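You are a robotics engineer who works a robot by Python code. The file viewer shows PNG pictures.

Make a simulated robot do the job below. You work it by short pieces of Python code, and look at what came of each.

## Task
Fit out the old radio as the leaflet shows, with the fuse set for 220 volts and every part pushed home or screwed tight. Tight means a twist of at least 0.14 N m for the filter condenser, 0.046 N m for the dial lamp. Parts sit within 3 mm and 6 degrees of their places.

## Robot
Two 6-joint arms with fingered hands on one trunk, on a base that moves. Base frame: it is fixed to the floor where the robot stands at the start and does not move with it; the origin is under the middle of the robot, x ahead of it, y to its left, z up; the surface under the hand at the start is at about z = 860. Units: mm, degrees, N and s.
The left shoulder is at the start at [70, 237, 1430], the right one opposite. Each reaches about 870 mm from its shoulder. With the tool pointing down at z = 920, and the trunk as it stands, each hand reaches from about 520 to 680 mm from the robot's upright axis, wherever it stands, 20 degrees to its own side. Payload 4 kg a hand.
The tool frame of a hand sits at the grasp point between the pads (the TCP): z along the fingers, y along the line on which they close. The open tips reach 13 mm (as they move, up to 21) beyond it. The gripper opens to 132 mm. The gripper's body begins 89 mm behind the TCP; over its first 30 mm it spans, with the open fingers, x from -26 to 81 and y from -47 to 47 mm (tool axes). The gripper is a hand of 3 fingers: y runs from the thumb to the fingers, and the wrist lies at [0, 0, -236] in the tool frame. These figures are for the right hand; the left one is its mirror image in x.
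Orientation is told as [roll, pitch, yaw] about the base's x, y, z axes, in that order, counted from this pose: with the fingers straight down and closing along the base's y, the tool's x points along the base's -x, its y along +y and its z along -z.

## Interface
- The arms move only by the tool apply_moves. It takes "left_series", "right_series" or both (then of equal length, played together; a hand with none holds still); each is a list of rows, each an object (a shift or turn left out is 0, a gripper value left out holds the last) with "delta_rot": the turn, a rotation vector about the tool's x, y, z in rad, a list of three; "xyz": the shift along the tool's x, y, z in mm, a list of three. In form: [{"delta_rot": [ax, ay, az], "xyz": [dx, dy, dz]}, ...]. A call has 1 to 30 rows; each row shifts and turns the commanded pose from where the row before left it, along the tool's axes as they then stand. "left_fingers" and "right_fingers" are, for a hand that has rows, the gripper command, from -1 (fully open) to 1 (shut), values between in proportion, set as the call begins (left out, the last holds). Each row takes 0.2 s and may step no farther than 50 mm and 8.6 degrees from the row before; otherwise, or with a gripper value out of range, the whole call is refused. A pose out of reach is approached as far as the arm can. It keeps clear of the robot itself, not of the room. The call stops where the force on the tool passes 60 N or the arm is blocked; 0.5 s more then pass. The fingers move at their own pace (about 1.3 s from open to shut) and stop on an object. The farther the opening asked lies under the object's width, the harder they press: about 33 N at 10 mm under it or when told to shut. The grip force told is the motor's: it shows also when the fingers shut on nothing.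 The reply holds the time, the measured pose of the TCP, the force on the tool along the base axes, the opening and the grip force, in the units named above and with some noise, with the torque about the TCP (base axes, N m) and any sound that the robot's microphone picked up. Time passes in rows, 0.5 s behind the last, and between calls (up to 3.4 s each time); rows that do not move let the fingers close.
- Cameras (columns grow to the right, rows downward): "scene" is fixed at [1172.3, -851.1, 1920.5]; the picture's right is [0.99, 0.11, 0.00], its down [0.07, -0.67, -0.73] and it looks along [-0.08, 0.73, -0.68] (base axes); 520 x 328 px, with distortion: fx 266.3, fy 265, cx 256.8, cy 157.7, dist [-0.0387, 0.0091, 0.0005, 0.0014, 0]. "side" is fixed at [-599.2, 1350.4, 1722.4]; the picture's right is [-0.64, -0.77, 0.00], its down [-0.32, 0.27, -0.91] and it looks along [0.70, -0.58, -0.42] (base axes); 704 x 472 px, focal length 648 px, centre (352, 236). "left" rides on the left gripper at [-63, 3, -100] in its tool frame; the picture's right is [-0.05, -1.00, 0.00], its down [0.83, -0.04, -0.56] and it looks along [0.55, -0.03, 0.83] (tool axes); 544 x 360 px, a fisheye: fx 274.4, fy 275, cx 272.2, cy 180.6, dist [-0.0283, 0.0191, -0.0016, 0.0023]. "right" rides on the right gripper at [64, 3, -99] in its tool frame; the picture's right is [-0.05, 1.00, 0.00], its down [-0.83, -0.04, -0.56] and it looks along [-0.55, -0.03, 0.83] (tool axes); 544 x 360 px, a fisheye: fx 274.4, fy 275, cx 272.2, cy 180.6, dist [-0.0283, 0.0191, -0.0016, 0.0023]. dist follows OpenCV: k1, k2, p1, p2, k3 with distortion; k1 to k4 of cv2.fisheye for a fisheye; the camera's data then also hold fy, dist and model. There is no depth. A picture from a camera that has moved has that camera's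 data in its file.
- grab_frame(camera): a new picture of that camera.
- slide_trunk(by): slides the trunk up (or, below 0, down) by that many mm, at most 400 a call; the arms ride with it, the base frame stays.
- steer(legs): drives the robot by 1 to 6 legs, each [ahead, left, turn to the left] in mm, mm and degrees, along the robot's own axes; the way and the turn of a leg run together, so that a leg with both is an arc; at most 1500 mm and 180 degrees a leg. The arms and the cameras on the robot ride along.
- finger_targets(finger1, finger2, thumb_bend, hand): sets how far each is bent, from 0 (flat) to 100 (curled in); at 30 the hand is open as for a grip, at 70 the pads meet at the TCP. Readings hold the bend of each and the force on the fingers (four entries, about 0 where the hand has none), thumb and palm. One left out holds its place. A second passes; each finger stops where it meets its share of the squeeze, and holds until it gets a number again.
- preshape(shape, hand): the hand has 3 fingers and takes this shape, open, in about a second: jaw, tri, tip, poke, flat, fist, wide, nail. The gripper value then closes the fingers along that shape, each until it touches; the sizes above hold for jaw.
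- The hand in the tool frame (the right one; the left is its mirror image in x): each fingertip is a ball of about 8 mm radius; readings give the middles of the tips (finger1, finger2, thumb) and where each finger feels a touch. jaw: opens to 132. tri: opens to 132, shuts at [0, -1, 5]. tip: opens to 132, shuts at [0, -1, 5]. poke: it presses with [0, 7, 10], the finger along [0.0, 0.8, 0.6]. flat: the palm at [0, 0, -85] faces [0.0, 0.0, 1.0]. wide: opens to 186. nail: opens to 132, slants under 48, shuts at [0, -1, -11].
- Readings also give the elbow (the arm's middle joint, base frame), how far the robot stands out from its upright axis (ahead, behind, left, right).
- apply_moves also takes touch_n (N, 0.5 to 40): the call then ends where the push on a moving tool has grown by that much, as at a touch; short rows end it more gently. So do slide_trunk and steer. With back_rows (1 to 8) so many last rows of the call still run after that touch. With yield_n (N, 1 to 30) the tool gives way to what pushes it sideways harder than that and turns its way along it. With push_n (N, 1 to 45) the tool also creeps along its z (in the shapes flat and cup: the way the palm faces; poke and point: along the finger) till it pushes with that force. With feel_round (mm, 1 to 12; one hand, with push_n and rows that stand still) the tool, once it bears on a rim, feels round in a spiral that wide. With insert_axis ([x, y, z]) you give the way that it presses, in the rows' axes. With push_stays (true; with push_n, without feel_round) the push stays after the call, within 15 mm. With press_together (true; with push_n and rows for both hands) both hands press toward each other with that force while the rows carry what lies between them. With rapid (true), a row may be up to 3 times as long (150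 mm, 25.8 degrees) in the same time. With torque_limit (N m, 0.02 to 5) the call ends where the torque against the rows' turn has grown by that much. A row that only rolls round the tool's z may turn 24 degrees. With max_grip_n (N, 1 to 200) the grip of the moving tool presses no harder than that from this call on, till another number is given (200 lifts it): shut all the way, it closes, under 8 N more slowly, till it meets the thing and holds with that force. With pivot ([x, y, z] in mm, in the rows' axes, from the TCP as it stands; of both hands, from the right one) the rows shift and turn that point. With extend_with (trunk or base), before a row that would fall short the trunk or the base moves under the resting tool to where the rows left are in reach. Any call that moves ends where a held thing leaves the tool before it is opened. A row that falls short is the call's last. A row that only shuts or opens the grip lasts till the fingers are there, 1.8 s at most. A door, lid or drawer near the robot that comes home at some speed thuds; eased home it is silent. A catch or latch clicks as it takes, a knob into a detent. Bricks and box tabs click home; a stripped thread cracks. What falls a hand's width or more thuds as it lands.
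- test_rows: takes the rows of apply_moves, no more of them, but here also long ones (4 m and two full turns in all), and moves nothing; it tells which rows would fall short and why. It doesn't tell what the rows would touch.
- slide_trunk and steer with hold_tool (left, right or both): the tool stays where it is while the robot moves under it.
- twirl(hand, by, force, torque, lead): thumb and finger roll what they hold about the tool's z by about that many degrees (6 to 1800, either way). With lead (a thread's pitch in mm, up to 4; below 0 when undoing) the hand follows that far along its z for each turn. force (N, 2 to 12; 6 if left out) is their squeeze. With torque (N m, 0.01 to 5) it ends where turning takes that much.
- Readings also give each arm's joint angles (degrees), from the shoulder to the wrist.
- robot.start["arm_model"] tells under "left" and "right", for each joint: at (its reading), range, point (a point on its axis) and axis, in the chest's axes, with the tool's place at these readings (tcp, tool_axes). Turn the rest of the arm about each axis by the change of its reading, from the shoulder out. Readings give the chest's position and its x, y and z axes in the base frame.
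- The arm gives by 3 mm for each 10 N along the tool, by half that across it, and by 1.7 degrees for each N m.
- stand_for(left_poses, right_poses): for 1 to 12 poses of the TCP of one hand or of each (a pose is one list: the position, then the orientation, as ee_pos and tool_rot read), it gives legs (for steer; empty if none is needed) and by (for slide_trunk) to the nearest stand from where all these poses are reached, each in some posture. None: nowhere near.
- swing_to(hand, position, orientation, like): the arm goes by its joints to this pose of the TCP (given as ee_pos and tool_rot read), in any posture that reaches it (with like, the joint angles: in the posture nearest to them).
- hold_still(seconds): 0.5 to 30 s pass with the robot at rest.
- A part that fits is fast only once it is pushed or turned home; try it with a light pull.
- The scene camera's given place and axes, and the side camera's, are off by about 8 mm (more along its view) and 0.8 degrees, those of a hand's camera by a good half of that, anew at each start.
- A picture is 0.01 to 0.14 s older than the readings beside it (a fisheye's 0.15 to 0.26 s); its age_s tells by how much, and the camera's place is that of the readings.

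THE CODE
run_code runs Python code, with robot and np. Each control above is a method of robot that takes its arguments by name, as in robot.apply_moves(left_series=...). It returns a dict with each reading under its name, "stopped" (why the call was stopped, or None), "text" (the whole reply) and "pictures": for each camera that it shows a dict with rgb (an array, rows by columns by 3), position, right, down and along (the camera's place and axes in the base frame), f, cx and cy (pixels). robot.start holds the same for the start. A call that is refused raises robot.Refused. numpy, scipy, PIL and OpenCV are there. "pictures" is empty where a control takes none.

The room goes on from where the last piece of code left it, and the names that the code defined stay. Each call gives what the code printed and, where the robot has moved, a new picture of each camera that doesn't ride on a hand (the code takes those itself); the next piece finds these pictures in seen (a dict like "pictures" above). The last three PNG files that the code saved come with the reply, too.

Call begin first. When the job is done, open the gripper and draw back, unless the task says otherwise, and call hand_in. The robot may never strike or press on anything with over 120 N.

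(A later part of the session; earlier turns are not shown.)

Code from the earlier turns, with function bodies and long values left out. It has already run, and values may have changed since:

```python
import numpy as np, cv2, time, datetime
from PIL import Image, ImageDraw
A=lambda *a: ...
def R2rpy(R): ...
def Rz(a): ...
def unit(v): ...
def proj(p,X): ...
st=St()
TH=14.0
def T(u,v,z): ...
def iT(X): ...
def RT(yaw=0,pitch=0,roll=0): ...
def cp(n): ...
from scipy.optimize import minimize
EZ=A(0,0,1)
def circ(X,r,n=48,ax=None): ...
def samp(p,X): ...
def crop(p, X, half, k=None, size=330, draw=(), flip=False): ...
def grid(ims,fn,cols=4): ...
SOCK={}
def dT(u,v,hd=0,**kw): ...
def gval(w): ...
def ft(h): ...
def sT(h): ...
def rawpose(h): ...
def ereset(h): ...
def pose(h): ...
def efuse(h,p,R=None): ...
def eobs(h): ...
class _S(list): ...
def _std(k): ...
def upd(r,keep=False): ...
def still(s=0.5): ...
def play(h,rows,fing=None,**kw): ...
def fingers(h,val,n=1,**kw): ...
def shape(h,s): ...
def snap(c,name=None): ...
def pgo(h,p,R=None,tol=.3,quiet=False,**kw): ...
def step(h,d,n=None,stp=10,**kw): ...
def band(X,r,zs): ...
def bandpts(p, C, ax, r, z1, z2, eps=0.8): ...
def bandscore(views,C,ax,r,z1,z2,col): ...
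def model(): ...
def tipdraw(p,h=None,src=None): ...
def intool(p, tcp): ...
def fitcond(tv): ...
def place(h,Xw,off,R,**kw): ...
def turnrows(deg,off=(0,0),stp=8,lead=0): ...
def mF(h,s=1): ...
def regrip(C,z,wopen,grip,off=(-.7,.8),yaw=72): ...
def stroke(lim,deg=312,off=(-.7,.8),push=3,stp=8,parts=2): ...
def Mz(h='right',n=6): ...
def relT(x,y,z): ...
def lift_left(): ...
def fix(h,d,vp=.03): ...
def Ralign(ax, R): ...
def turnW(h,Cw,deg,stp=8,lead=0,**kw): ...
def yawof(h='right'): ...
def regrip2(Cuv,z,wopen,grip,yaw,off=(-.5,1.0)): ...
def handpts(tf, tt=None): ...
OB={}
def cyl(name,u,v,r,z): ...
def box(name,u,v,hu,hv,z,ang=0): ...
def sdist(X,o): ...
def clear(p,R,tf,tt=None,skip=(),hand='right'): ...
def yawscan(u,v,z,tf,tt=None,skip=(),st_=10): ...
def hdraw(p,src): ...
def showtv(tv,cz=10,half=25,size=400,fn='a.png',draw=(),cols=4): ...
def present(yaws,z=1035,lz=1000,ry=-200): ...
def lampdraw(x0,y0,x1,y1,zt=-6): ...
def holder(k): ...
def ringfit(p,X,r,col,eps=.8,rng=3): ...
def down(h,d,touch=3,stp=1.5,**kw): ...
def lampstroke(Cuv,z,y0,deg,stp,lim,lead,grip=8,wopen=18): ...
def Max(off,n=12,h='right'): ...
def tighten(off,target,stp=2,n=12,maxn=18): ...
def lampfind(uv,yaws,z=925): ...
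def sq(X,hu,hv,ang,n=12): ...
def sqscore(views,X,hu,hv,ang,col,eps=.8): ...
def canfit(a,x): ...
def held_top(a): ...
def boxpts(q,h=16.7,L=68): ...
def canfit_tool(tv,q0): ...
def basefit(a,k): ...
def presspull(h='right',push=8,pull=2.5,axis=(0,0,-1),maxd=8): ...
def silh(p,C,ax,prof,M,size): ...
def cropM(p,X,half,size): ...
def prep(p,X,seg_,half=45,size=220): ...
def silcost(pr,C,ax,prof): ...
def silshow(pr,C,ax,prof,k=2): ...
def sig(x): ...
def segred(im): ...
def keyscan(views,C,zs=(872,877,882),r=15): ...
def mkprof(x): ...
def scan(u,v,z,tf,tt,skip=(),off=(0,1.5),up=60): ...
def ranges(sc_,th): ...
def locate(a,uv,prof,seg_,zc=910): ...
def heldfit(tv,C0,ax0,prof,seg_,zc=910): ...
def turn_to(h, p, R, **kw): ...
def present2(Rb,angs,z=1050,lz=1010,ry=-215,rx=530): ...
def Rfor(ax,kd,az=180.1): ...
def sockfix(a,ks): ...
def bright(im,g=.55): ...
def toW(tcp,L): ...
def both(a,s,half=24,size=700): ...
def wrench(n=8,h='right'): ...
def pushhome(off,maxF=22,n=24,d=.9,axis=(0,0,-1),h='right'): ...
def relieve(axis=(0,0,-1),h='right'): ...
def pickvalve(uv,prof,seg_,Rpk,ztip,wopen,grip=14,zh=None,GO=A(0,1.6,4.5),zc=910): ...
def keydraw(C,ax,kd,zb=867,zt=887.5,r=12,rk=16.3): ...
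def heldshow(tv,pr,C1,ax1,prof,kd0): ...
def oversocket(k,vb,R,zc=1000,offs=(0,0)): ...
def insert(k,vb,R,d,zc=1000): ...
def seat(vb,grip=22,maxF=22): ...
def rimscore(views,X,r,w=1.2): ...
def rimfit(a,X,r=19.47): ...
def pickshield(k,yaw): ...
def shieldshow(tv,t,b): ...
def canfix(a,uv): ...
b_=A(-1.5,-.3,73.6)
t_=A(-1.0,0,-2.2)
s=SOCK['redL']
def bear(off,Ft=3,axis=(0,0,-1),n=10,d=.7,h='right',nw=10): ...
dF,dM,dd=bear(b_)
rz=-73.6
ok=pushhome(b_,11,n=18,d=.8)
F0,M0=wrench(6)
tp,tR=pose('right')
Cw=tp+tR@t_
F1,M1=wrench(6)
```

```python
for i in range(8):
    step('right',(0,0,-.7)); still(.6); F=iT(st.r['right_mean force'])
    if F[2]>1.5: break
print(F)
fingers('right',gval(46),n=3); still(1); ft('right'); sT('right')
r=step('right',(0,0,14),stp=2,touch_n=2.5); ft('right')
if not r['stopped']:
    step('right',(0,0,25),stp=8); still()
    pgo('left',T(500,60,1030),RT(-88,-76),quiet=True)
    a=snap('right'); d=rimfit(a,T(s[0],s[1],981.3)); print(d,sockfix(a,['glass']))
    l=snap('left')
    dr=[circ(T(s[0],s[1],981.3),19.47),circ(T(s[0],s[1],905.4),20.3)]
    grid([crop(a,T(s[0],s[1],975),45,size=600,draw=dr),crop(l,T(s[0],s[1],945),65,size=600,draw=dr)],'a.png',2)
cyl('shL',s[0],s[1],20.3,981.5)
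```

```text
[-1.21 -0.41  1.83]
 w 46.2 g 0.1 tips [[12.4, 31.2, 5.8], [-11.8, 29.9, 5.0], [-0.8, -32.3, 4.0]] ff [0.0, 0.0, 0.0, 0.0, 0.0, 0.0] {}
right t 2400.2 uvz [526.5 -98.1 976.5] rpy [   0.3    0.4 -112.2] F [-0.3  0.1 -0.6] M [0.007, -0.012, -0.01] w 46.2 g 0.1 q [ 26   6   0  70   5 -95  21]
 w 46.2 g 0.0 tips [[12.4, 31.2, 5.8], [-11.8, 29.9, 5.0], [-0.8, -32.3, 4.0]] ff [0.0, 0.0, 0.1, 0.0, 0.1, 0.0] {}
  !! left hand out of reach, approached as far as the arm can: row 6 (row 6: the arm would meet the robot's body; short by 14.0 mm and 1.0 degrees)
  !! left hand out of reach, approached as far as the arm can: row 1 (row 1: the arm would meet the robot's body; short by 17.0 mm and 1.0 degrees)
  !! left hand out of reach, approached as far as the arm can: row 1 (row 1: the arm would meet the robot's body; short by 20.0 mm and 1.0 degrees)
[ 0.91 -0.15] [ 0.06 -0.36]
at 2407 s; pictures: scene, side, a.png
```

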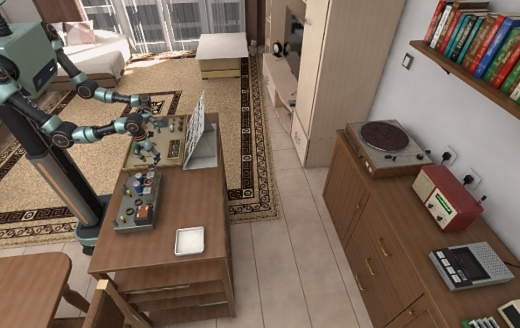

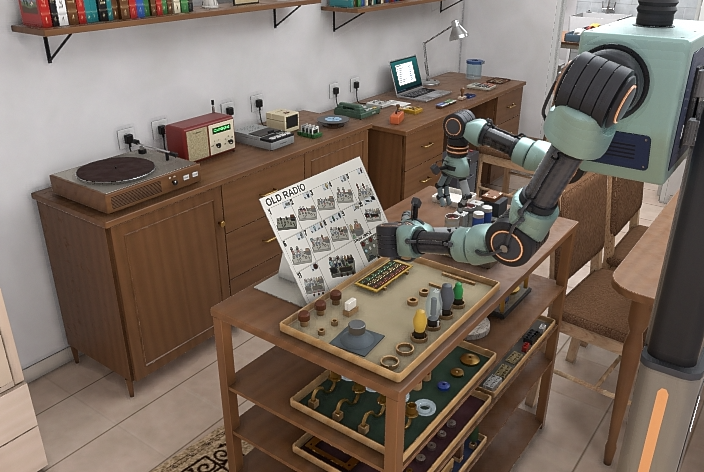

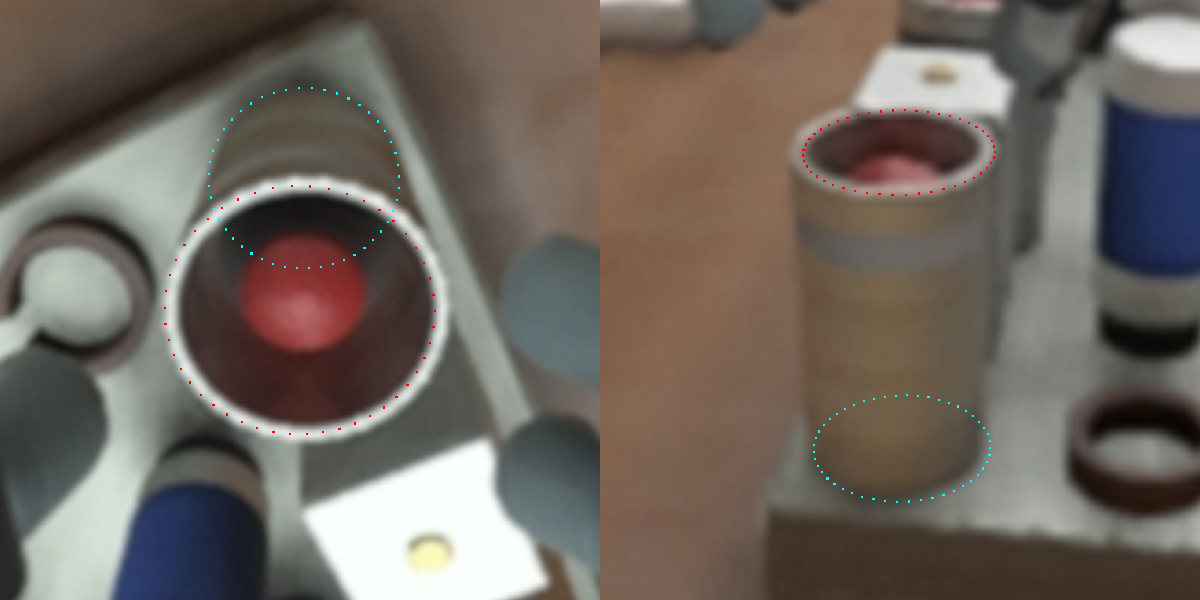

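```python
pgo('right',relT(550,-290,1060),RT(-100),quiet=True); lift_left()
VT={'gold':(364.5,343.4),'glass':(365.3,281.5),'grey':(365.1,218.2),'green':(365,156.8)}
names=[n for n in st.pics if n[0] in 'TUYVXZ' or n in('LU1','LY1','LZ2','LZ3','LV5')]
good={}
for k,uv in VT.items():
    X=T(*uv,900); L=[]
    for n in names:
        p=cp(n); c=proj(p,X)[0]; d=X-p['position']
        if 15<c[0]<530 and 15<c[1]<345 and d@p['along']>0 and np.linalg.norm(d)<330:
            e=iT(-d); L.append((n,int(np.linalg.norm(d)),int(np.degrees(np.arctan2(e[1],e[0]))%360),int(np.degrees(np.arcsin(e[2]/np.linalg.norm(e))))))
    good[k]=L; print(k,L)
ims=[]
for k,uv in VT.items():
    L=sorted(good[k],key=lambda t:t[3])[:6]
    row=[bright(crop(cp(n[0]),T(*uv,905),55,size=280),.75) for n in L]; row+= [np.zeros((280,280,3),np.uint8)]*(6-len(row)); ims+=row; print(k,L)
grid(ims,'a.png',6)
```

```text
gold [('T2', 256, 264, 62), ('T7', 316, 321, 49), ('U5', 243, 83, 70), ('U7', 285, 18, 53), ('V1', 294, 40, 25), ('V3', 303, 24, 24), ('V5', 292, 18, 31), ('Y1', 246, 45, 58), ('Y2', 238, 13, 66), ('Y3', 258, 88, 53), ('Y4', 232, 135, 51), ('Y5', 219, 163, 60)]
glass [('T1', 293, 266, 52), ('T2', 235, 258, 76), ('T7', 296, 337, 54), ('U5', 270, 86, 57), ('U6', 235, 80, 76), ('U7', 302, 35, 49), ('Y1', 275, 59, 49), ('Y2', 251, 42, 60), ('Y3', 299, 88, 44), ('Y4', 265, 122, 42), ('Y5', 237, 138, 53)]
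grey [('T1', 260, 264, 63), ('T2', 228, 142, 86), ('T6', 312, 322, 49), ('T7', 289, 359, 56), ('T8', 268, 17, 62), ('U5', 308, 87, 47), ('U6', 257, 85, 62), ('Y1', 315, 67, 41), ('Y2', 279, 58, 51), ('Y4', 308, 114, 35), ('Y5', 268, 123, 45)]
green [('T1', 239, 258, 76), ('T2', 238, 98, 72), ('T5', 267, 9, 63), ('T6', 293, 339, 54), ('T7', 295, 20, 54), ('T8', 283, 39, 57), ('U6', 290, 87, 52), ('Y2', 316, 66, 43), ('Y5', 308, 115, 38), ('LZ3', 227, 31, 61)]
gold [('V3', 303, 24, 24), ('V1', 294, 40, 25), ('V5', 292, 18, 31), ('T7', 316, 321, 49), ('Y4', 232, 135, 51), ('U7', 285, 18, 53)]
glass [('Y4', 265, 122, 42), ('Y3', 299, 88, 44), ('U7', 302, 35, 49), ('Y1', 275, 59, 49), ('T1', 293, 266, 52), ('Y5', 237, 138, 53)]
grey [('Y4', 308, 114, 35), ('Y1', 315, 67, 41), ('Y5', 268, 123, 45), ('U5', 308, 87, 47), ('T6', 312, 322, 49), ('Y2', 279, 58, 51)]
green [('Y5', 308, 115, 38), ('Y2', 316, 66, 43), ('U6', 290, 87, 52), ('T6', 293, 339, 54), ('T7', 295, 20, 54), ('T8', 283, 39, 57)]
at 2412 s; pictures: scene, side, a.png
```

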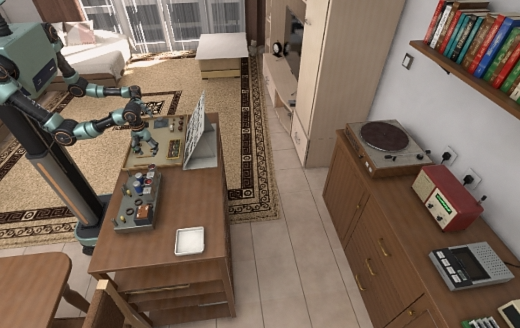

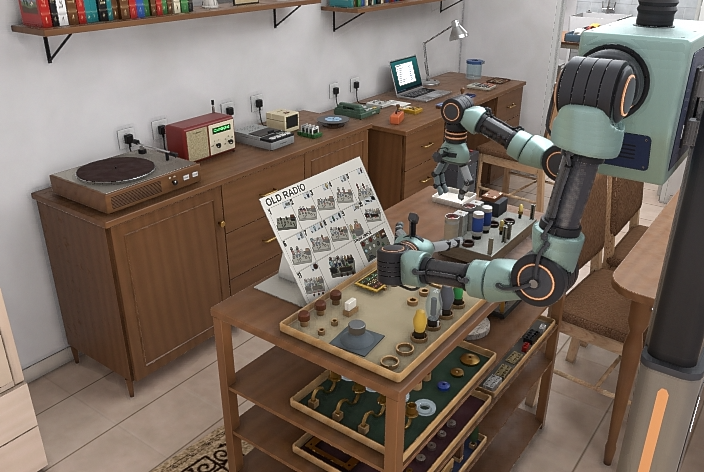

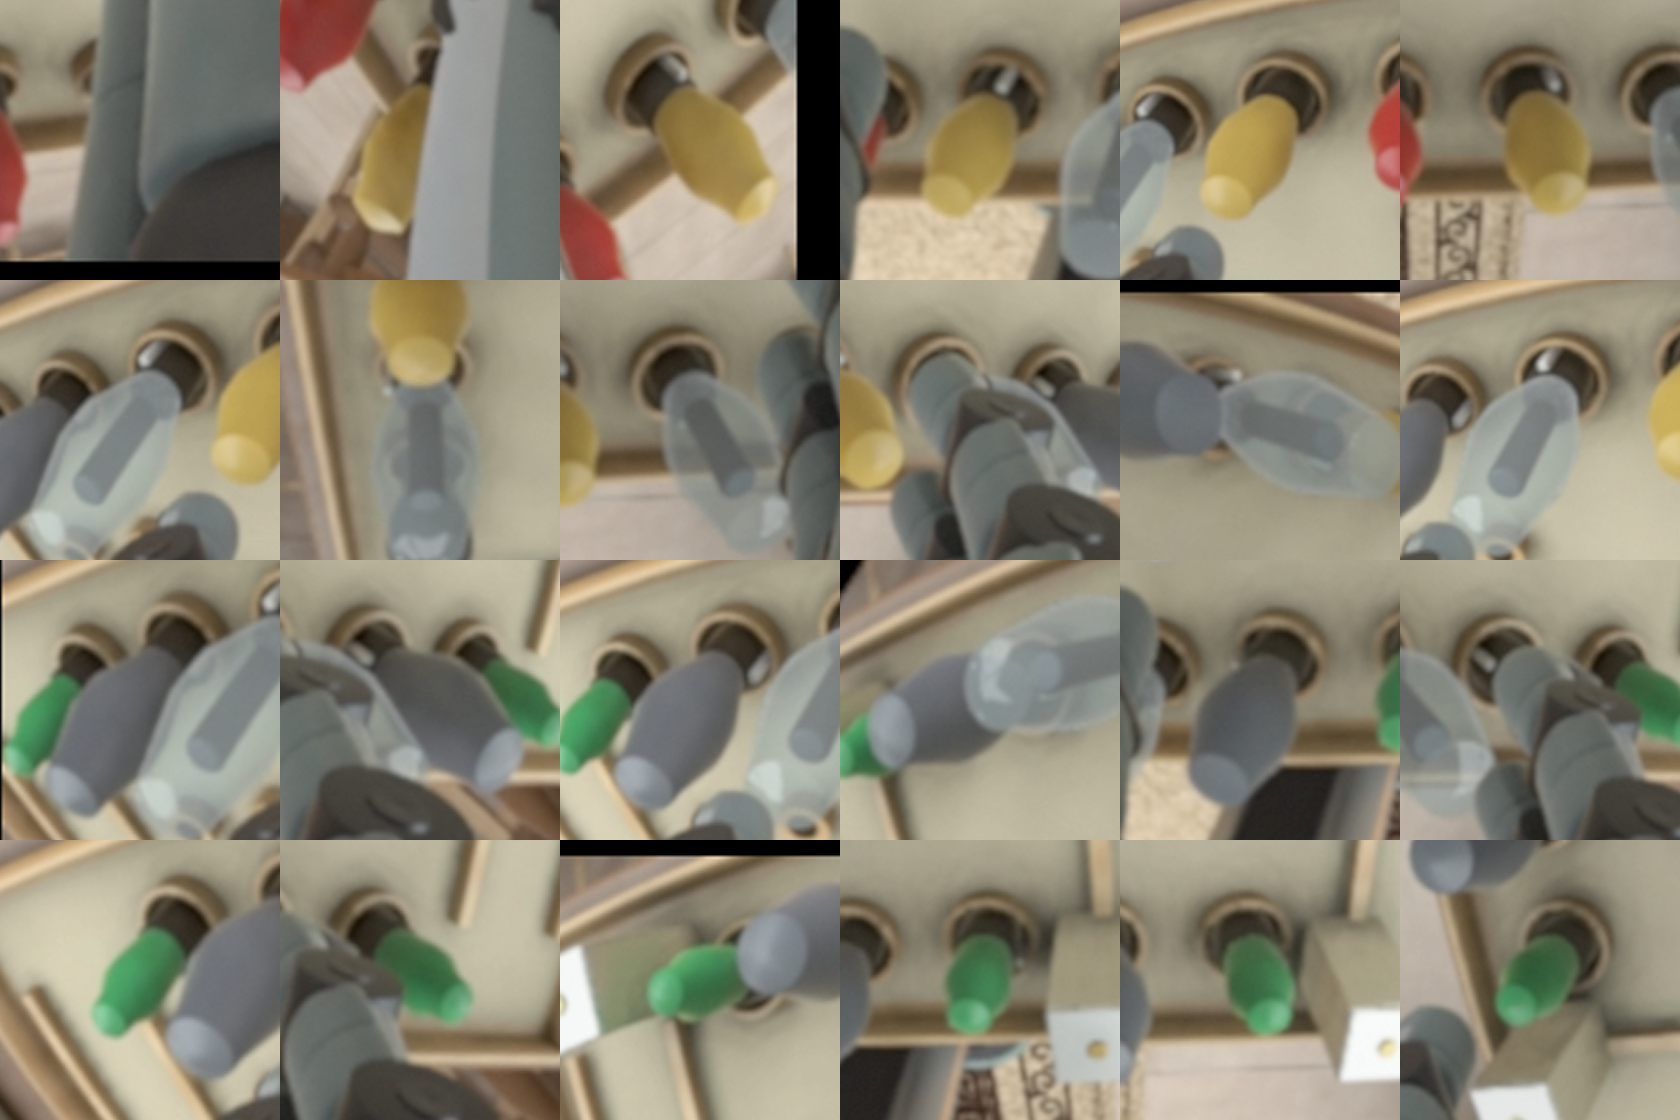

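```python
for k,uv in VT.items():
    vs=[cp(n[0]) for n in good[k] if n[3]<60 and n[0] not in('V1','V3')]
    if k=='glass': vs=[cp(n) for n in('Y4','Y5','T1','U7')]
    if k=='grey': vs=[cp(n) for n in('Y1','Y5','T6','Y2')]
    ks=keyscan(vs,T(*uv,0),zs=(876,880,884)); print(k,int(ks.argmax()),ks.max().round(),ks[::20].round())
def prof_of(r,top,rb=11.6):
    H=top-888.5; return [(888.5,rb),(888.5+.24*H,r*.93),(888.5+.52*H,r),(888.5+.79*H,r*.69),(888.5+.925*H,r*.6),(top,r*.2)]
def seggold(im): return sig(((im[...,1]-im[...,2])/(im.sum(2)+30)-.13)*60)
def seggreen(im): return sig(((im[...,1]-im[...,0])/(im.sum(2)+30)-.08)*60)
def segblue(im): return sig(((im[...,2]-im[...,0])/(im.sum(2)+30)+.025)*150)
SEG={'gold':seggold,'green':seggreen,'glass':segblue,'grey':segblue}
PR0={'gold':(16,942),'glass':(21,966),'grey':(19,953),'green':(12,928)}
VW={'gold':['V5','T7','Y4','U7'],'glass':['Y4','U7','Y5','T2'],'grey':['Y5','T6','T7','T8'],'green':['Y5','T6','T7','T8']}
ims=[]
for k in VT:
    pr=[prep(cp(n),T(*VT[k],915),SEG[k],half=55,size=200) for n in VW[k]]
    ims+=silshow(pr,T(*VT[k],0),EZ,prof_of(*PR0[k]))
grid(ims,'a.png',4)
```

```text
gold 325 83.0 [17. 18. 13. 17. 24. 24. 24. 23. 22. 31. 23.  0.  0. 17. 26. 16. 79. 54.]
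glass 190 140.0 [ 14.  10.  10.  23.  29.  22.  15.  15.  23. 108.  84.  62.  75.  76.  79.  80.  77.  29.]
grey 67 91.0 [31. 26. 15. 77. 70. 39. 31. 21. 25. 32.  0.  0.  0. 19. 35. 25. 19. 19.]
green 139 69.0 [27. 27. 33. 50. 48. 56. 63. 69. 31. 26.  0.  0.  0.  0. 22. 32. 20. 23.]
at 2412 s; pictures: a.png
```

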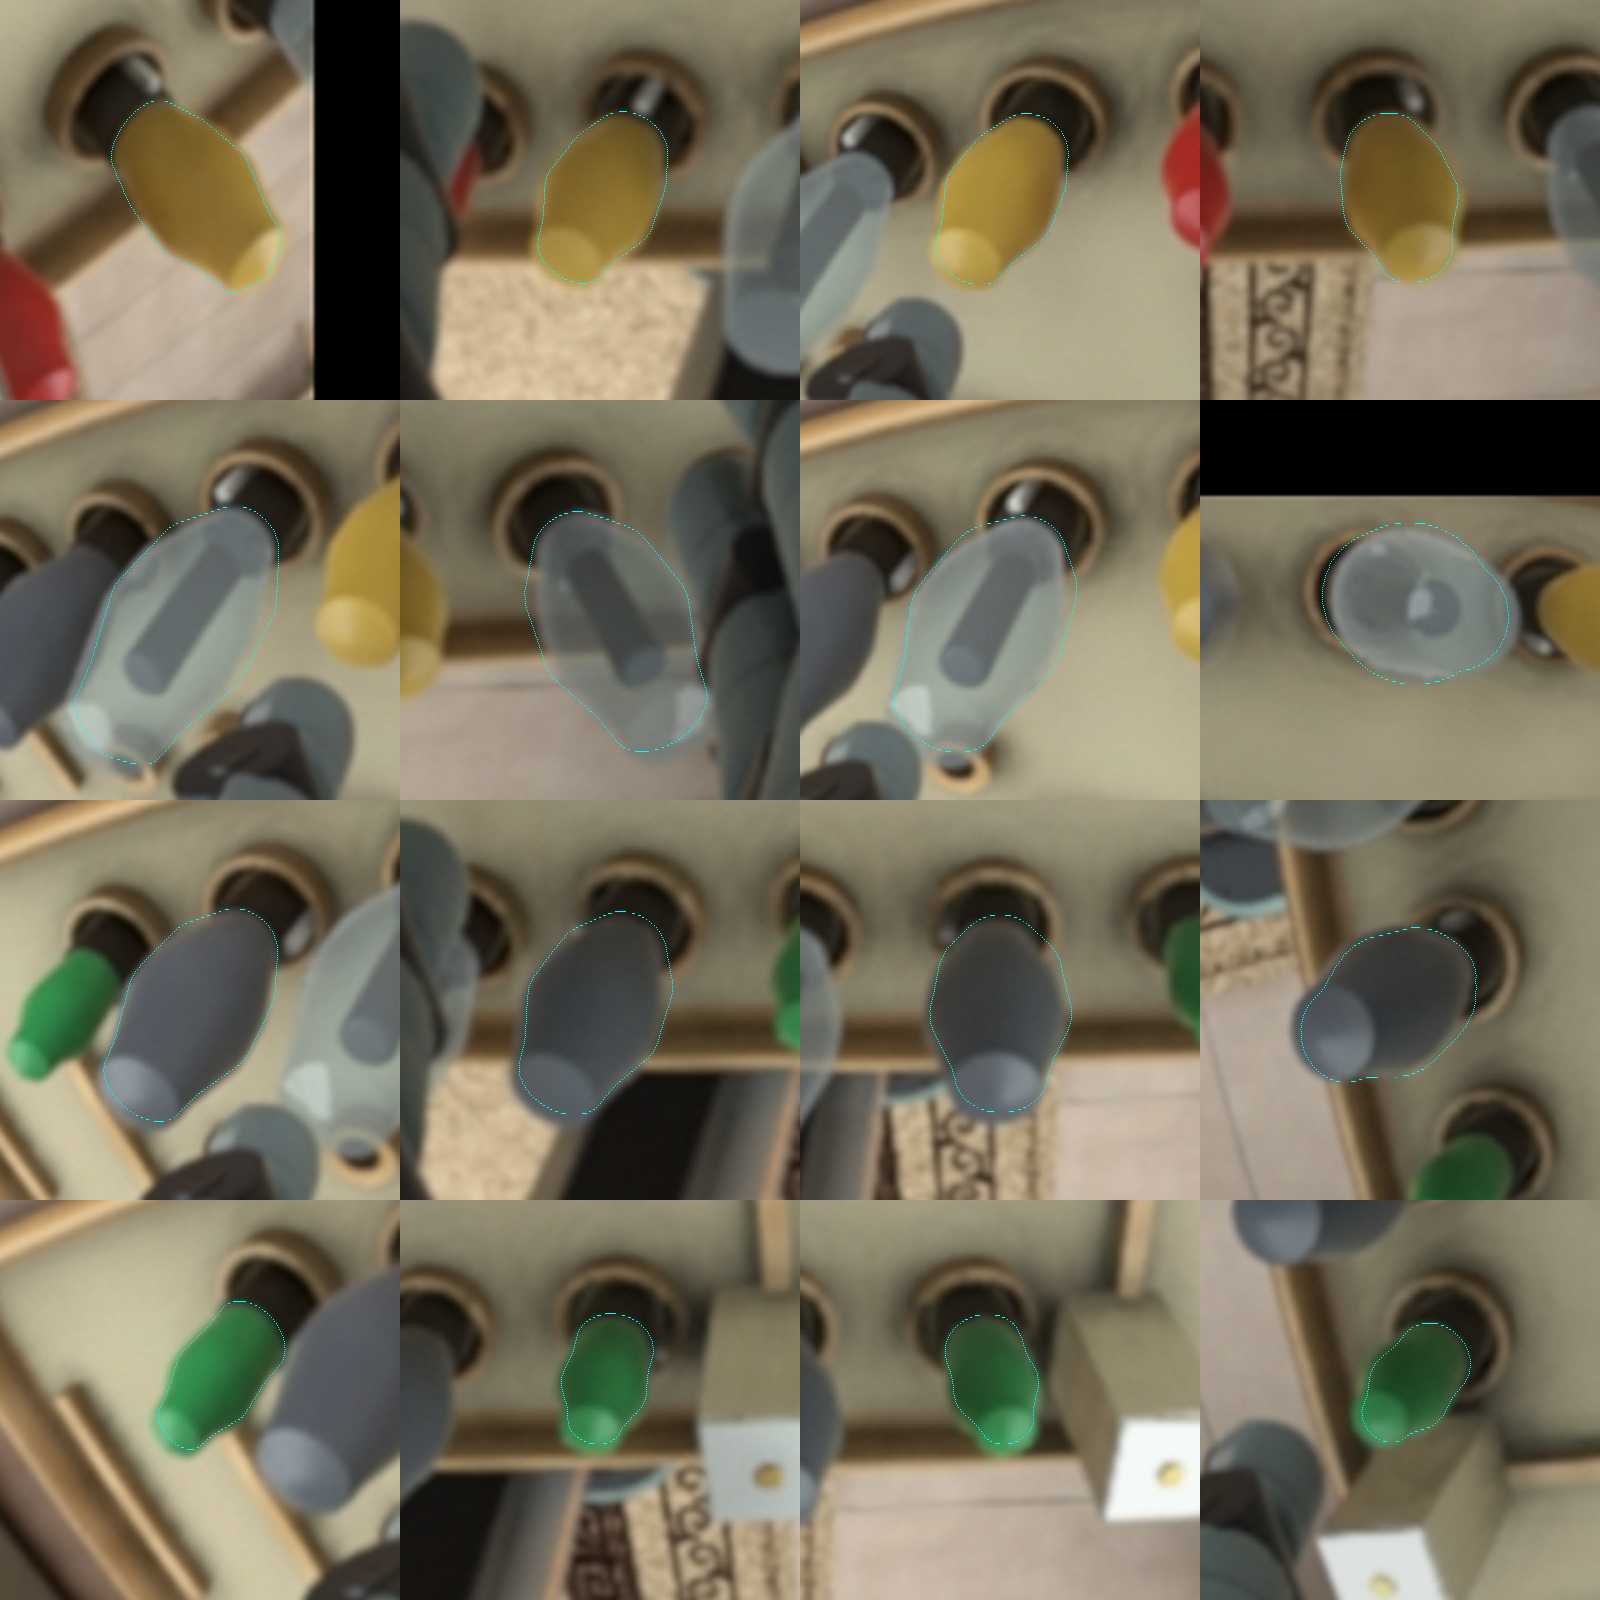

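```python
def prof2(x):
    r,top,rt=x; H=top-888.5
    return [(888.5,min(11.6,r*.85)),(888.5+.25*H,r*.92),(888.5+.5*H,r),(888.5+.8*H,r*.73),(888.5+.95*H,r*rt),(top,r*.15)]
PROF={}; ims=[]
VW={'gold':['V5','Y4','U7','Y5'],'glass':['Y5','U7','T2','Y4'],'grey':['T6','T7','T8','Y5'],'green':['Y5','T6','T7','T8']}
for k in VT:
    pr=[prep(cp(n),T(*VT[k],915),SEG[k],half=55,size=200) for n in VW[k]]
    f_=lambda x:silcost(pr[:3],T(VT[k][0]+x[3],VT[k][1]+x[4],0),EZ,prof2((x[0],x[1]*3,x[2]/20)))
    x=minimize(f_,[PR0[k][0],PR0[k][1]/3,13,0,0],method='Nelder-Mead',options=dict(initial_simplex=A([PR0[k][0],PR0[k][1]/3,13,0,0])+np.vstack([np.zeros(5),np.eye(5)]),xatol=.03,fatol=1e-5)).x
    print(k,x[0],x[1]*3,x[2]/20,x[3:]); PROF[k]=prof2((x[0],x[1]*3,x[2]/20))
    ims+=silshow(pr,T(VT[k][0]+x[3],VT[k][1]+x[4],0),EZ,PROF[k])
grid(ims,'a.png',4)
for k,zt,r in(('glass',923,21),('gold',912,16),('grey',918,19),('green',905,12)):
    s=SOCK[k]; print(k,'socket',ranges(scan(s[0],s[1],zt+39.4+4.5,r+12,r+13),2),'tray',ranges(scan(*VT[k],zt+4.5,r+13,r+14,skip=('t_'+k,)),2))
```

```text
gold 15.251462114842596 939.9701195788194 0.5683974223131387 [-0.08 -1.1 ]
glass 18.766350561595196 969.2220683547357 0.6664071362552693 [-0.05 -1.01]
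grey 16.55845801076297 950.8648364255295 0.67746527203689 [-3.72  1.21]
green 12.041778004356408 928.9265836827367 0.6721042782379738 [-0.79  0.47]
glass socket ['35..35 (best 35: 2.7)', '-30..-40 (best -35: 5.9)', '-225..-235 (best -230: 7.0)'] tray ['75..45 (best 75: 25.5)', '-40..-135 (best -75: 26.5)', '-225..-260 (best -260: 25.5)']
gold socket ['75..70 (best 75: 4.8)', '-70..-110 (best -90: 12.4)', '-255..-260 (best -260: 6.6)'] tray ['75..35 (best 75: 14.5)', '-35..-130 (best -50: 16.1)', '-230..-260 (best -245: 14.5)']
grey socket ['70..45 (best 55: 10.9)', '-130..-150 (best -140: 8.8)', '-215..-215 (best -215: 4.0)'] tray ['75..45 (best 75: 20.5)', '-45..-145 (best -75: 21.5)', '-215..-260 (best -240: 20.5)']
green socket ['75..-80 (best 30: 18.7)', '-105..-110 (best -110: 4.2)', '-140..-160 (best -150: 7.5)', '-190..-195 (best -190: 2.4)', '-225..-260 (best -250: 18.6)'] tray ['75..45 (best 75: 8.1)', '-45..-145 (best -135: 11.6)', '-215..-260 (best -220: 8.5)']
at 2412 s; pictures: a.png
```

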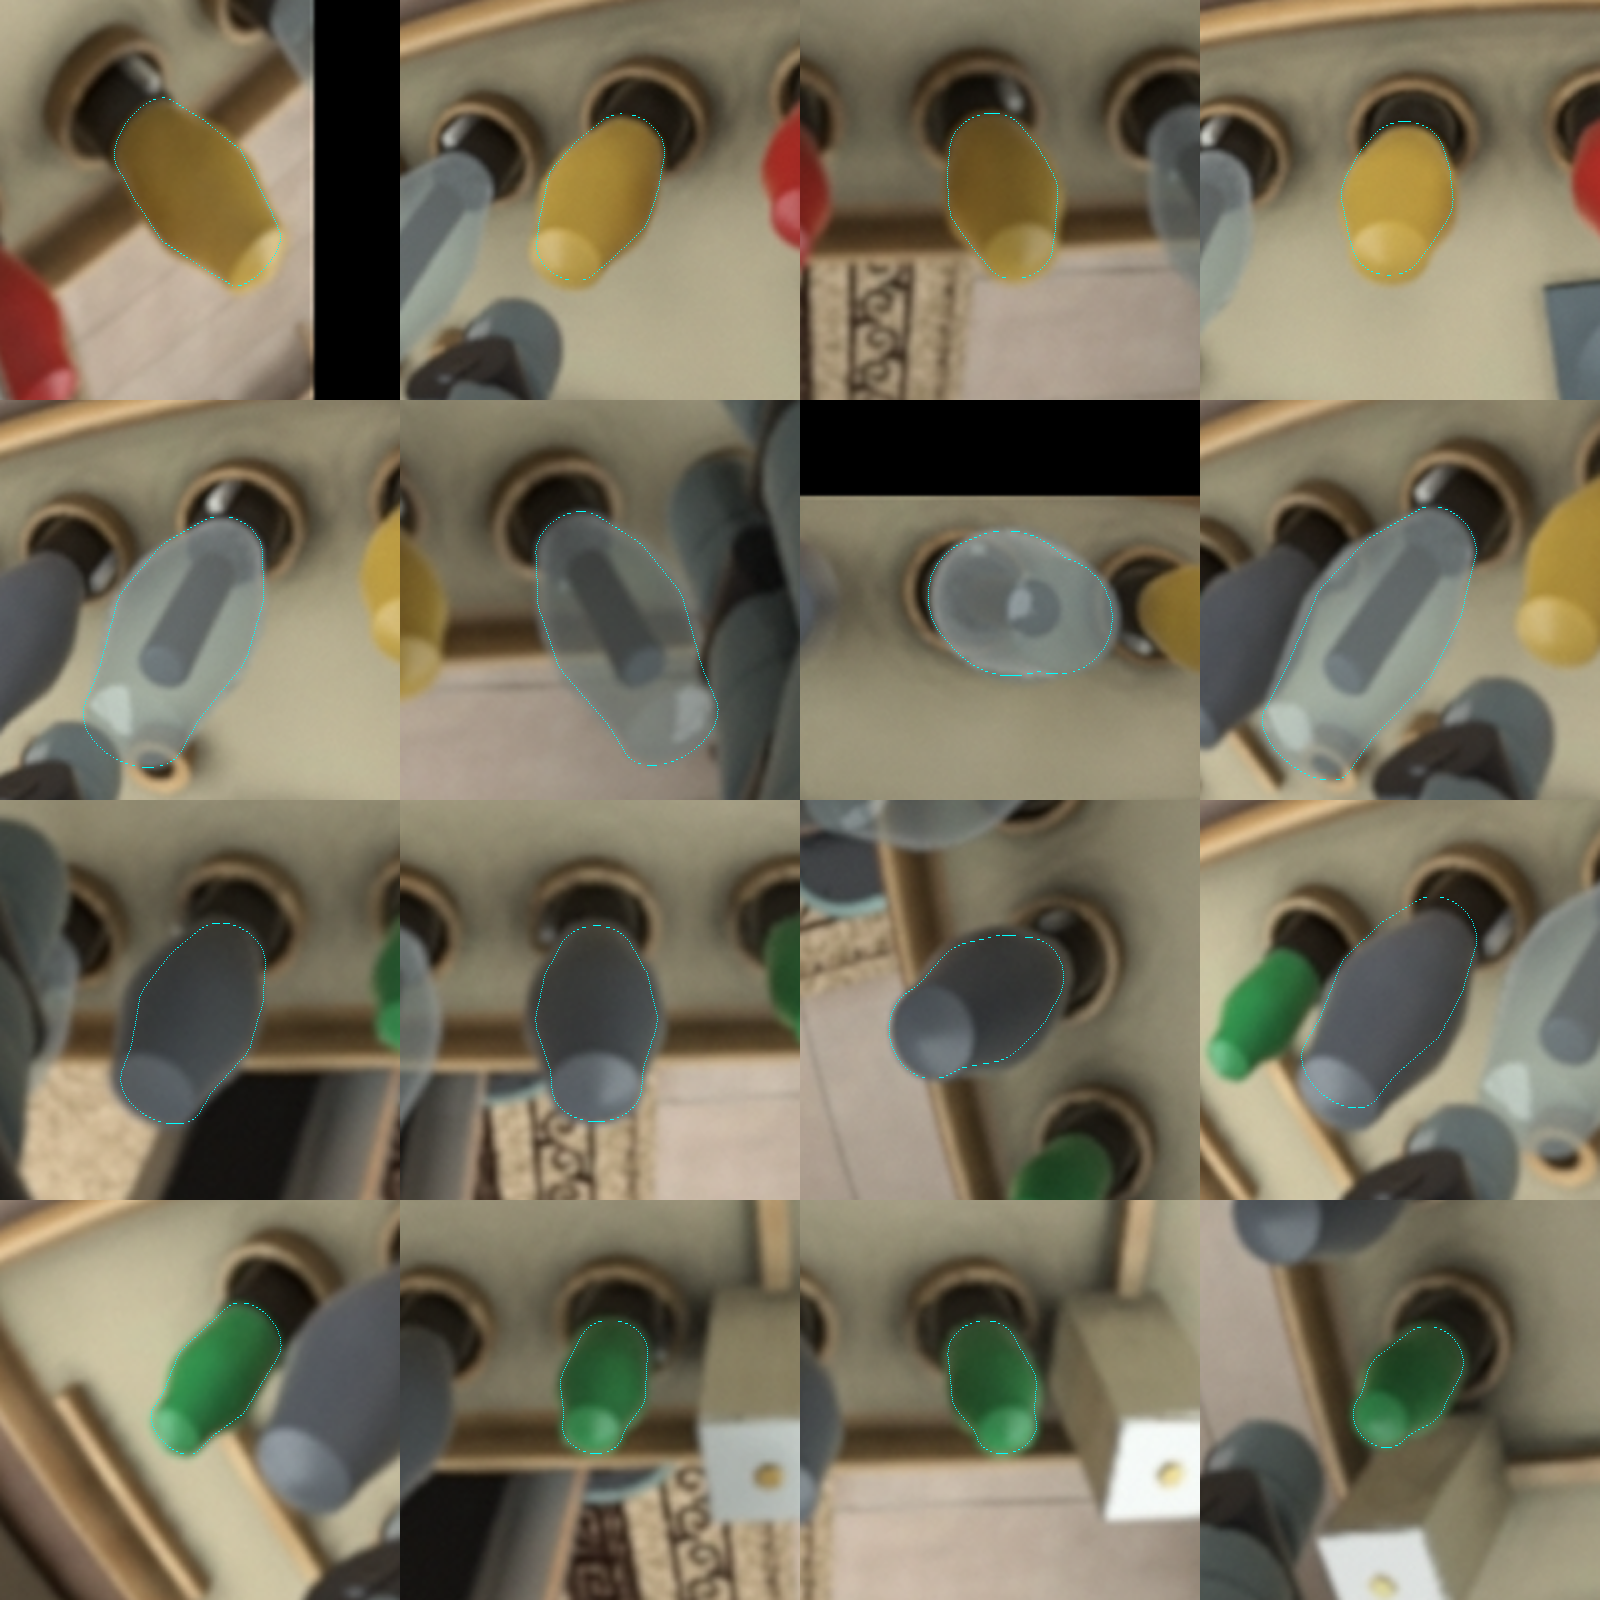

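```python
PROF['glass']=prof2((19.6,967.5,.65)); PROF['gold']=prof2((16.2,942,.63)); PROF['grey']=prof2((18.8,954,.63)); PROF['green']=prof2((12.3,929,.66))
cyl('t_glass',*VT['glass'],19.6,967)
for k in('t_redA','t_redB'): OB.pop(k,None)
s=SOCK['glass']; print(ranges(scan(s[0],s[1],923+39.4+4.5,30,31),2),ranges(scan(*VT['glass'],923+4.5,31,32,skip=('t_glass',)),2))
pgo('right',relT(500,-290,1055),RT(-45),quiet=True)
dT(-110,560)
fingers('right',-1,n=3)
pgo('right',T(330,300,1030),RT(-10),quiet=True); a=snap('right','G1')
pgo('right',T(335,255,1030),RT(10),quiet=True); a2=snap('right','G2')
for v in([a],[a2],[a,a2]):
    ks=keyscan(v,T(*VT['glass'],0),zs=(876,880,884)); print(int(ks.argmax()))
kd=Rz(TH+172)@A(1,0,0)
grid([bright(crop(p,T(*VT['glass'],895),45,size=600,draw=keydraw(T(*VT['glass'],0),EZ,kd)),.7) for p in(a,a2)],'a.png',2)
```

```text
['35..35 (best 35: 4.0)', '-30..-40 (best -35: 5.7)', '-225..-235 (best -230: 6.7)'] ['75..45 (best 75: 25.2)', '-40..-135 (best -80: 26.5)', '-225..-260 (best -260: 25.5)']
base [-242.   507.5   13.7]
base uv [-112.04  550.97]
182
182
182
at 2424 s; pictures: scene, side, a.png
```

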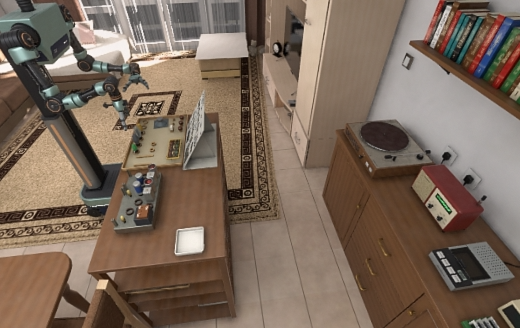

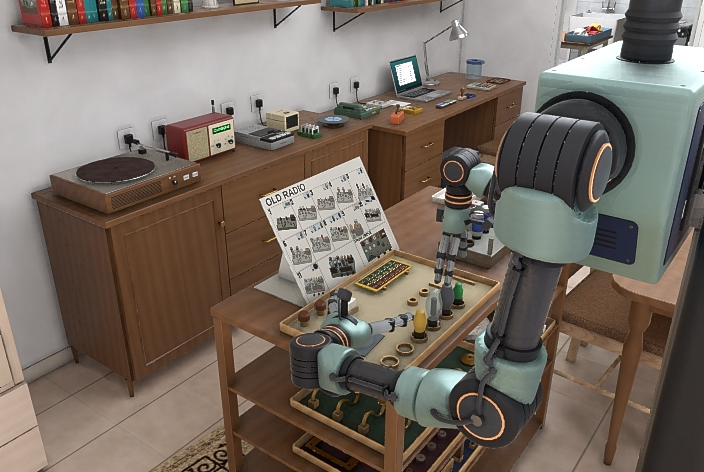

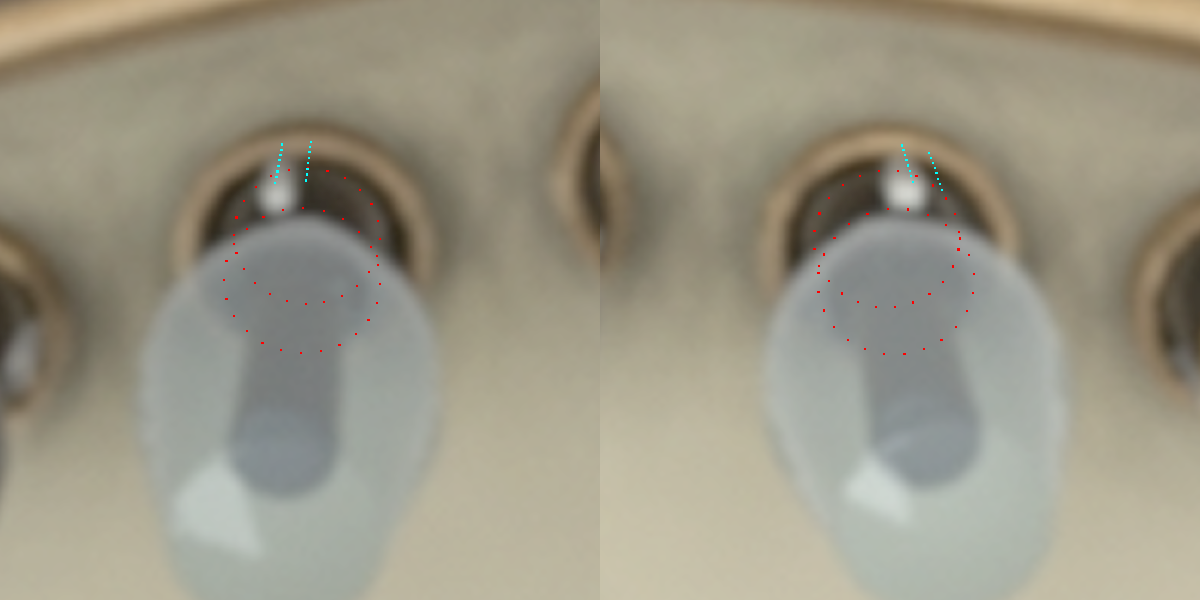

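```python
print([(y,clear(T(*VT['glass'],927.5)-RT(y)@A(0,1.6,0),RT(y),31,32,('t_glass',))) for y in(-224,-228,-232,-236)])
print([(y,clear(T(s[0],s[1],967)-RT(y)@A(0,1.6,0),RT(y),30,31)) for y in(-224,-228,-232,-236)])
kaz=182; Rpl=RT(-231); Rpk=Rz(kaz-180)@Rpl; prof=PROF['glass']
fingers('right',gval(46),n=3)
turn_to('right',T(*VT['glass'],1030),RT(-110),quiet=True)
C0,ax0,im=pickvalve(VT['glass'],prof,segblue,Rpk,923,46,zc=925)
kd0=Rpk.T@Rz(TH+kaz)@A(1,0,0)
Image.fromarray(im).save('b.png')
```

```text
[(-224, (3.2, 't_grey')), (-228, (6.7, 't_grey')), (-232, (9.8, 't_grey')), (-236, (12.7, 't_grey'))]
[(-224, (4.7, 'condL')), (-228, (7.7, 'condL')), (-232, (5.1, 'shL')), (-236, (1.9, 'shL'))]
offset [ 0.92 -0.78]
right t 2447.3 uvz [366.8 282.6 927.6] rpy [  0.   0. 131.] F [ 1.2 -0.6  0. ] M [-0.019, 0.046, 0.03] w 33.2 g 13.7 q [ 11   4   0  81   4 -91 138]
 w 33.2 g 13.7 tips [[12.3, 24.9, 5.0], [-12.2, 23.1, 4.6], [-0.1, -24.9, 4.4]] ff [6.6, 5.7, 0.1, 0.0, 12.3, 0.1] {'right_touch': [[8.4, 18.6, 4.7], [-8.0, 18.8, 4.5], [0.7, -17.2, 3.9]]}
 w 33.2 g 14.2 tips [[12.3, 24.9, 5.0], [-12.2, 23.1, 4.6], [-0.1, -24.9, 4.4]] ff [6.5, 5.5, 0.0, 0.0, 12.2, 0.1] {'right_touch': [[9.1, 18.8, 5.3], [-7.7, 18.9, 4.7], [-0.1, -18.1, 3.7]]}
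at 2452 s; pictures: scene, side, b.png
```

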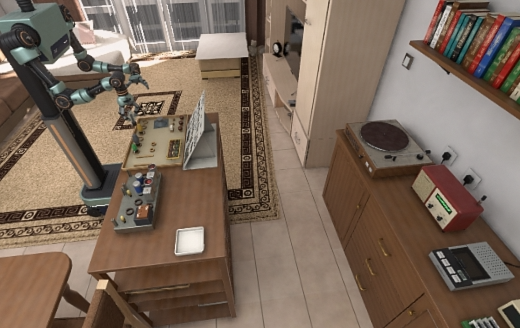

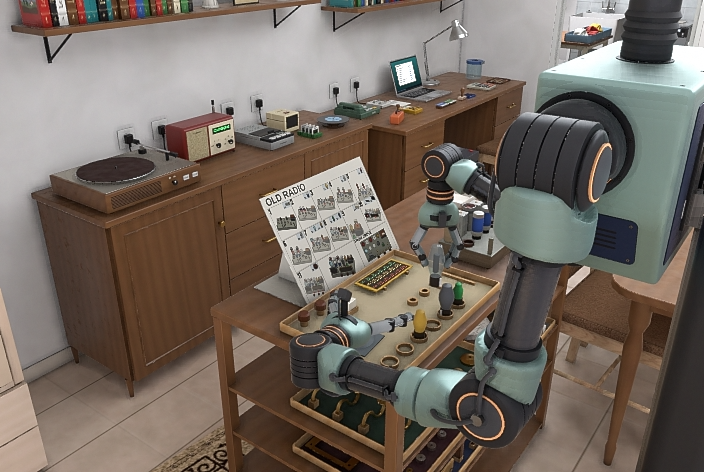

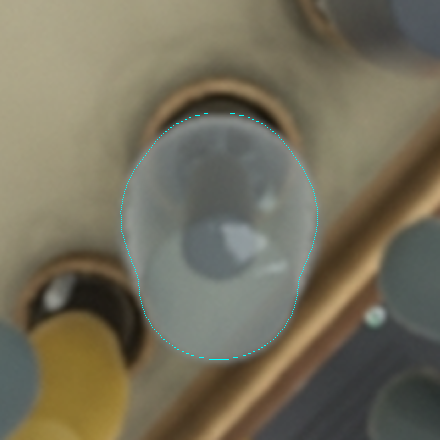

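```python
del OB['t_glass']
def edgecost(tv,C,ax,prof,zs,eps=.9):
    t=0; zz=A([q[0] for q in prof]); rr=A([q[1] for q in prof]); r=np.interp(zs,zz,rr)
    for p in tv:
        X=C+np.outer(zs,ax); n=np.cross(X-p['position'],ax); n/=np.linalg.norm(n,axis=1)[:,None]
        D=np.linalg.norm(X-p['position'],axis=1); re=r/np.sqrt(1-(r/D)**2)
        for sg in(-1,1):
            a,ok=samp(p,X+n*sg*(re-eps)[:,None]); b,_=samp(p,X+n*sg*(re+eps)[:,None]); t+=(np.sqrt(np.linalg.norm(a-b,axis=1)+3)*ok).mean()
    return -t
def edgefit(tv,C0,ax0,prof,zs,zc=910):
    full=[(866,12),(888,12)]+list(prof); e1=unit(np.cross(ax0,[0,1,0])); e2=np.cross(ax0,e1)
    def g(x):
        ax=unit(ax0+e1*x[2]/35+e2*x[3]/35); return C0+ax0*zc+e1*x[0]+e2*x[1]-ax*zc,ax
    best=None
    for x0 in([0,0,0,0],[1,1,0,0],[-1,1,0,0],[1,-1,0,0],[-1,-1,0,0]):
        s_=minimize(lambda x:edgecost(tv,*g(x),full,zs),x0,method='Nelder-Mead',options=dict(initial_simplex=A(x0)+np.vstack([np.zeros(4),np.eye(4)*.8]),xatol=.03,fatol=1e-3))
        if best is None or s_.fun<best.fun: best=s_
    return g(best.x),best.x
def edgeshow(tv,C,ax,prof,kd,zc=915,half=60):
    pr=[prep(p,C+ax*zc,segblue,half=half,size=190) for p in tv]
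    ims=silshow(pr,C,ax,[(867,12),(887.5,12)]+list(prof))+[bright(crop(p,C+ax*880,22,size=380,draw=keydraw(C,ax,kd)),.75) for p in tv]
    grid(ims,'a.png',len(tv))
tv=present2(RT(39),[-270,-180,-90,0],z=1055,lz=1000)
zs=np.r_[np.arange(870,887,2.),np.arange(892,912,2.5),np.arange(940,960,2.5)]
(C1,ax1),x=edgefit(tv[:4],C0,ax0,prof,zs); print(x,C1+ax1*867,ax1)
edgeshow(tv[:4],C1,ax1,prof,kd0)
```

```text
[-0.52 -0.39 -0.61  0.04] [ 0.1   2.22 60.61] [-0.02 -0.   -1.  ]
at 2469 s; pictures: scene, side, a.png
```

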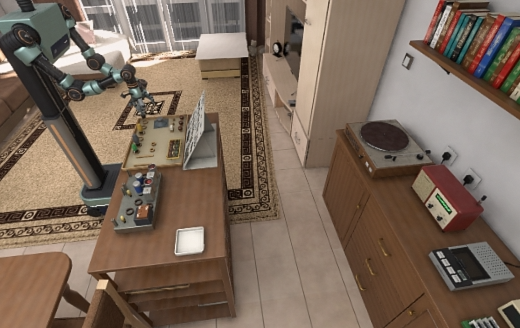

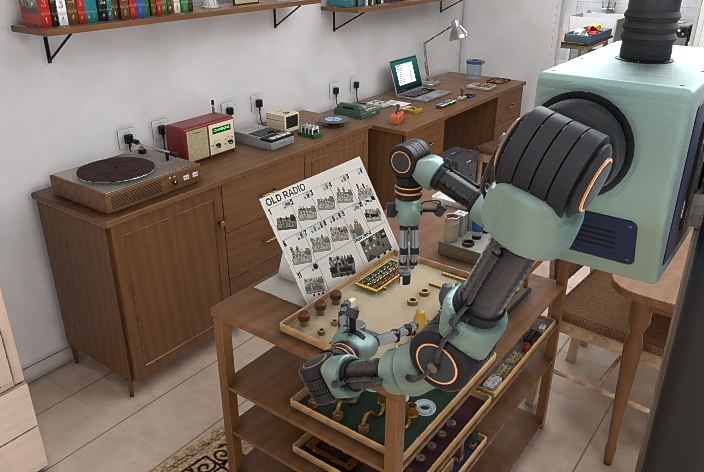

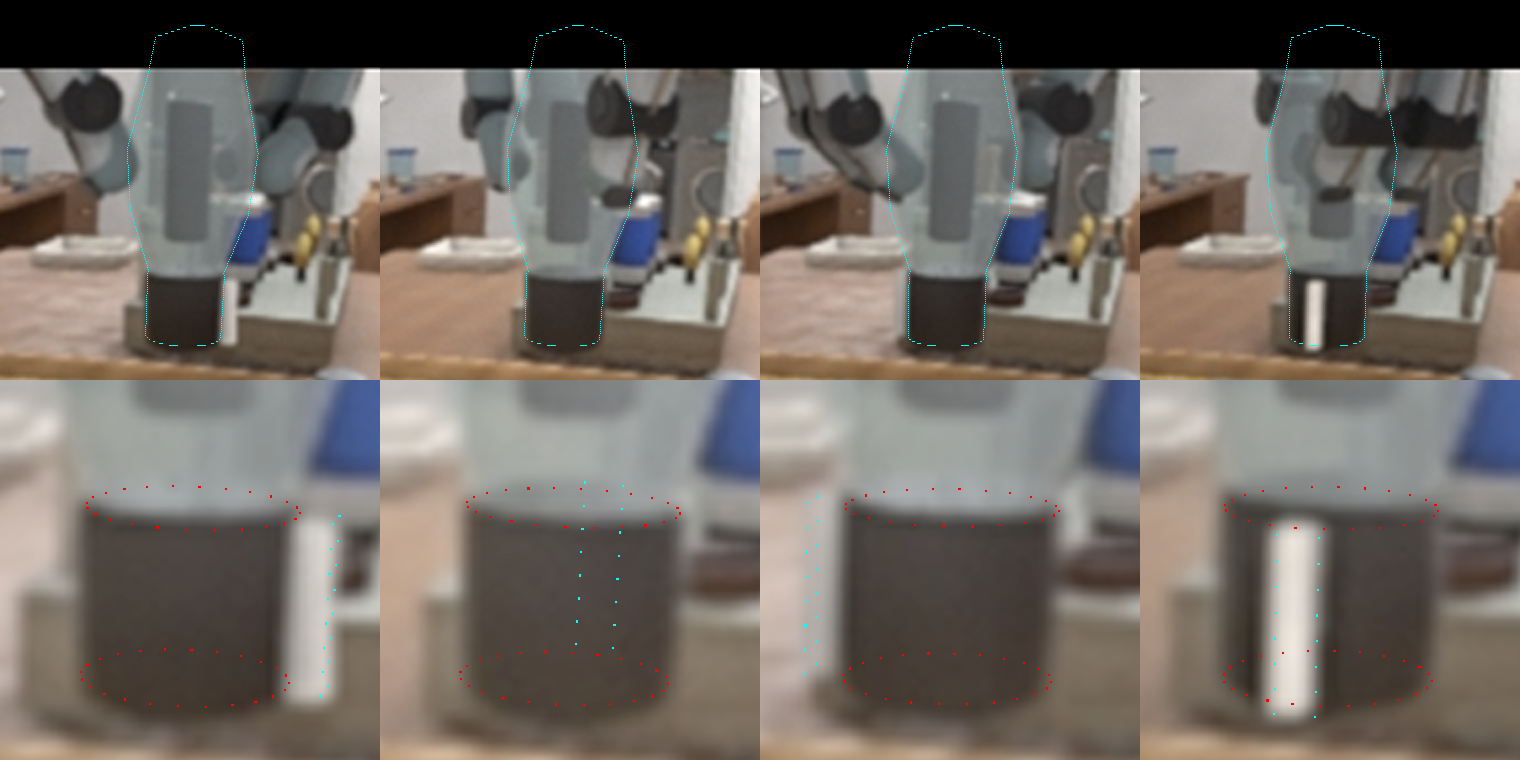

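```python
vb=C1+ax1*866.5; R=Rfor(ax1,kd0); print(R2rpy(Rz(-TH)@R))
lift_left(); turn_to('right',relT(520,-290,1058),RT(-100),quiet=True)
dT(-55,190)
d,im=oversocket('glass',vb,R,zc=995)
Image.fromarray(bright(im,.7)).save('a.png'); sT('right')
```

```text
[ -0.06  -1.01 129.1 ]
base [-96.  174.2  13.9]
base uv [-51.01 192.25]
socket offset [ 0.29 -0.93]
right t 2486.3 uvz [ 463.4  -88.9 1055.6] rpy [ -0.   -1.  129.1] F [ 0.7 -0.2  0.2] M [0.017, 0.027, 0.0] w 33.0 g 13.8 q [  22    5    0   91    5 -113  141]
at 2486 s; pictures: scene, side, a.png
```

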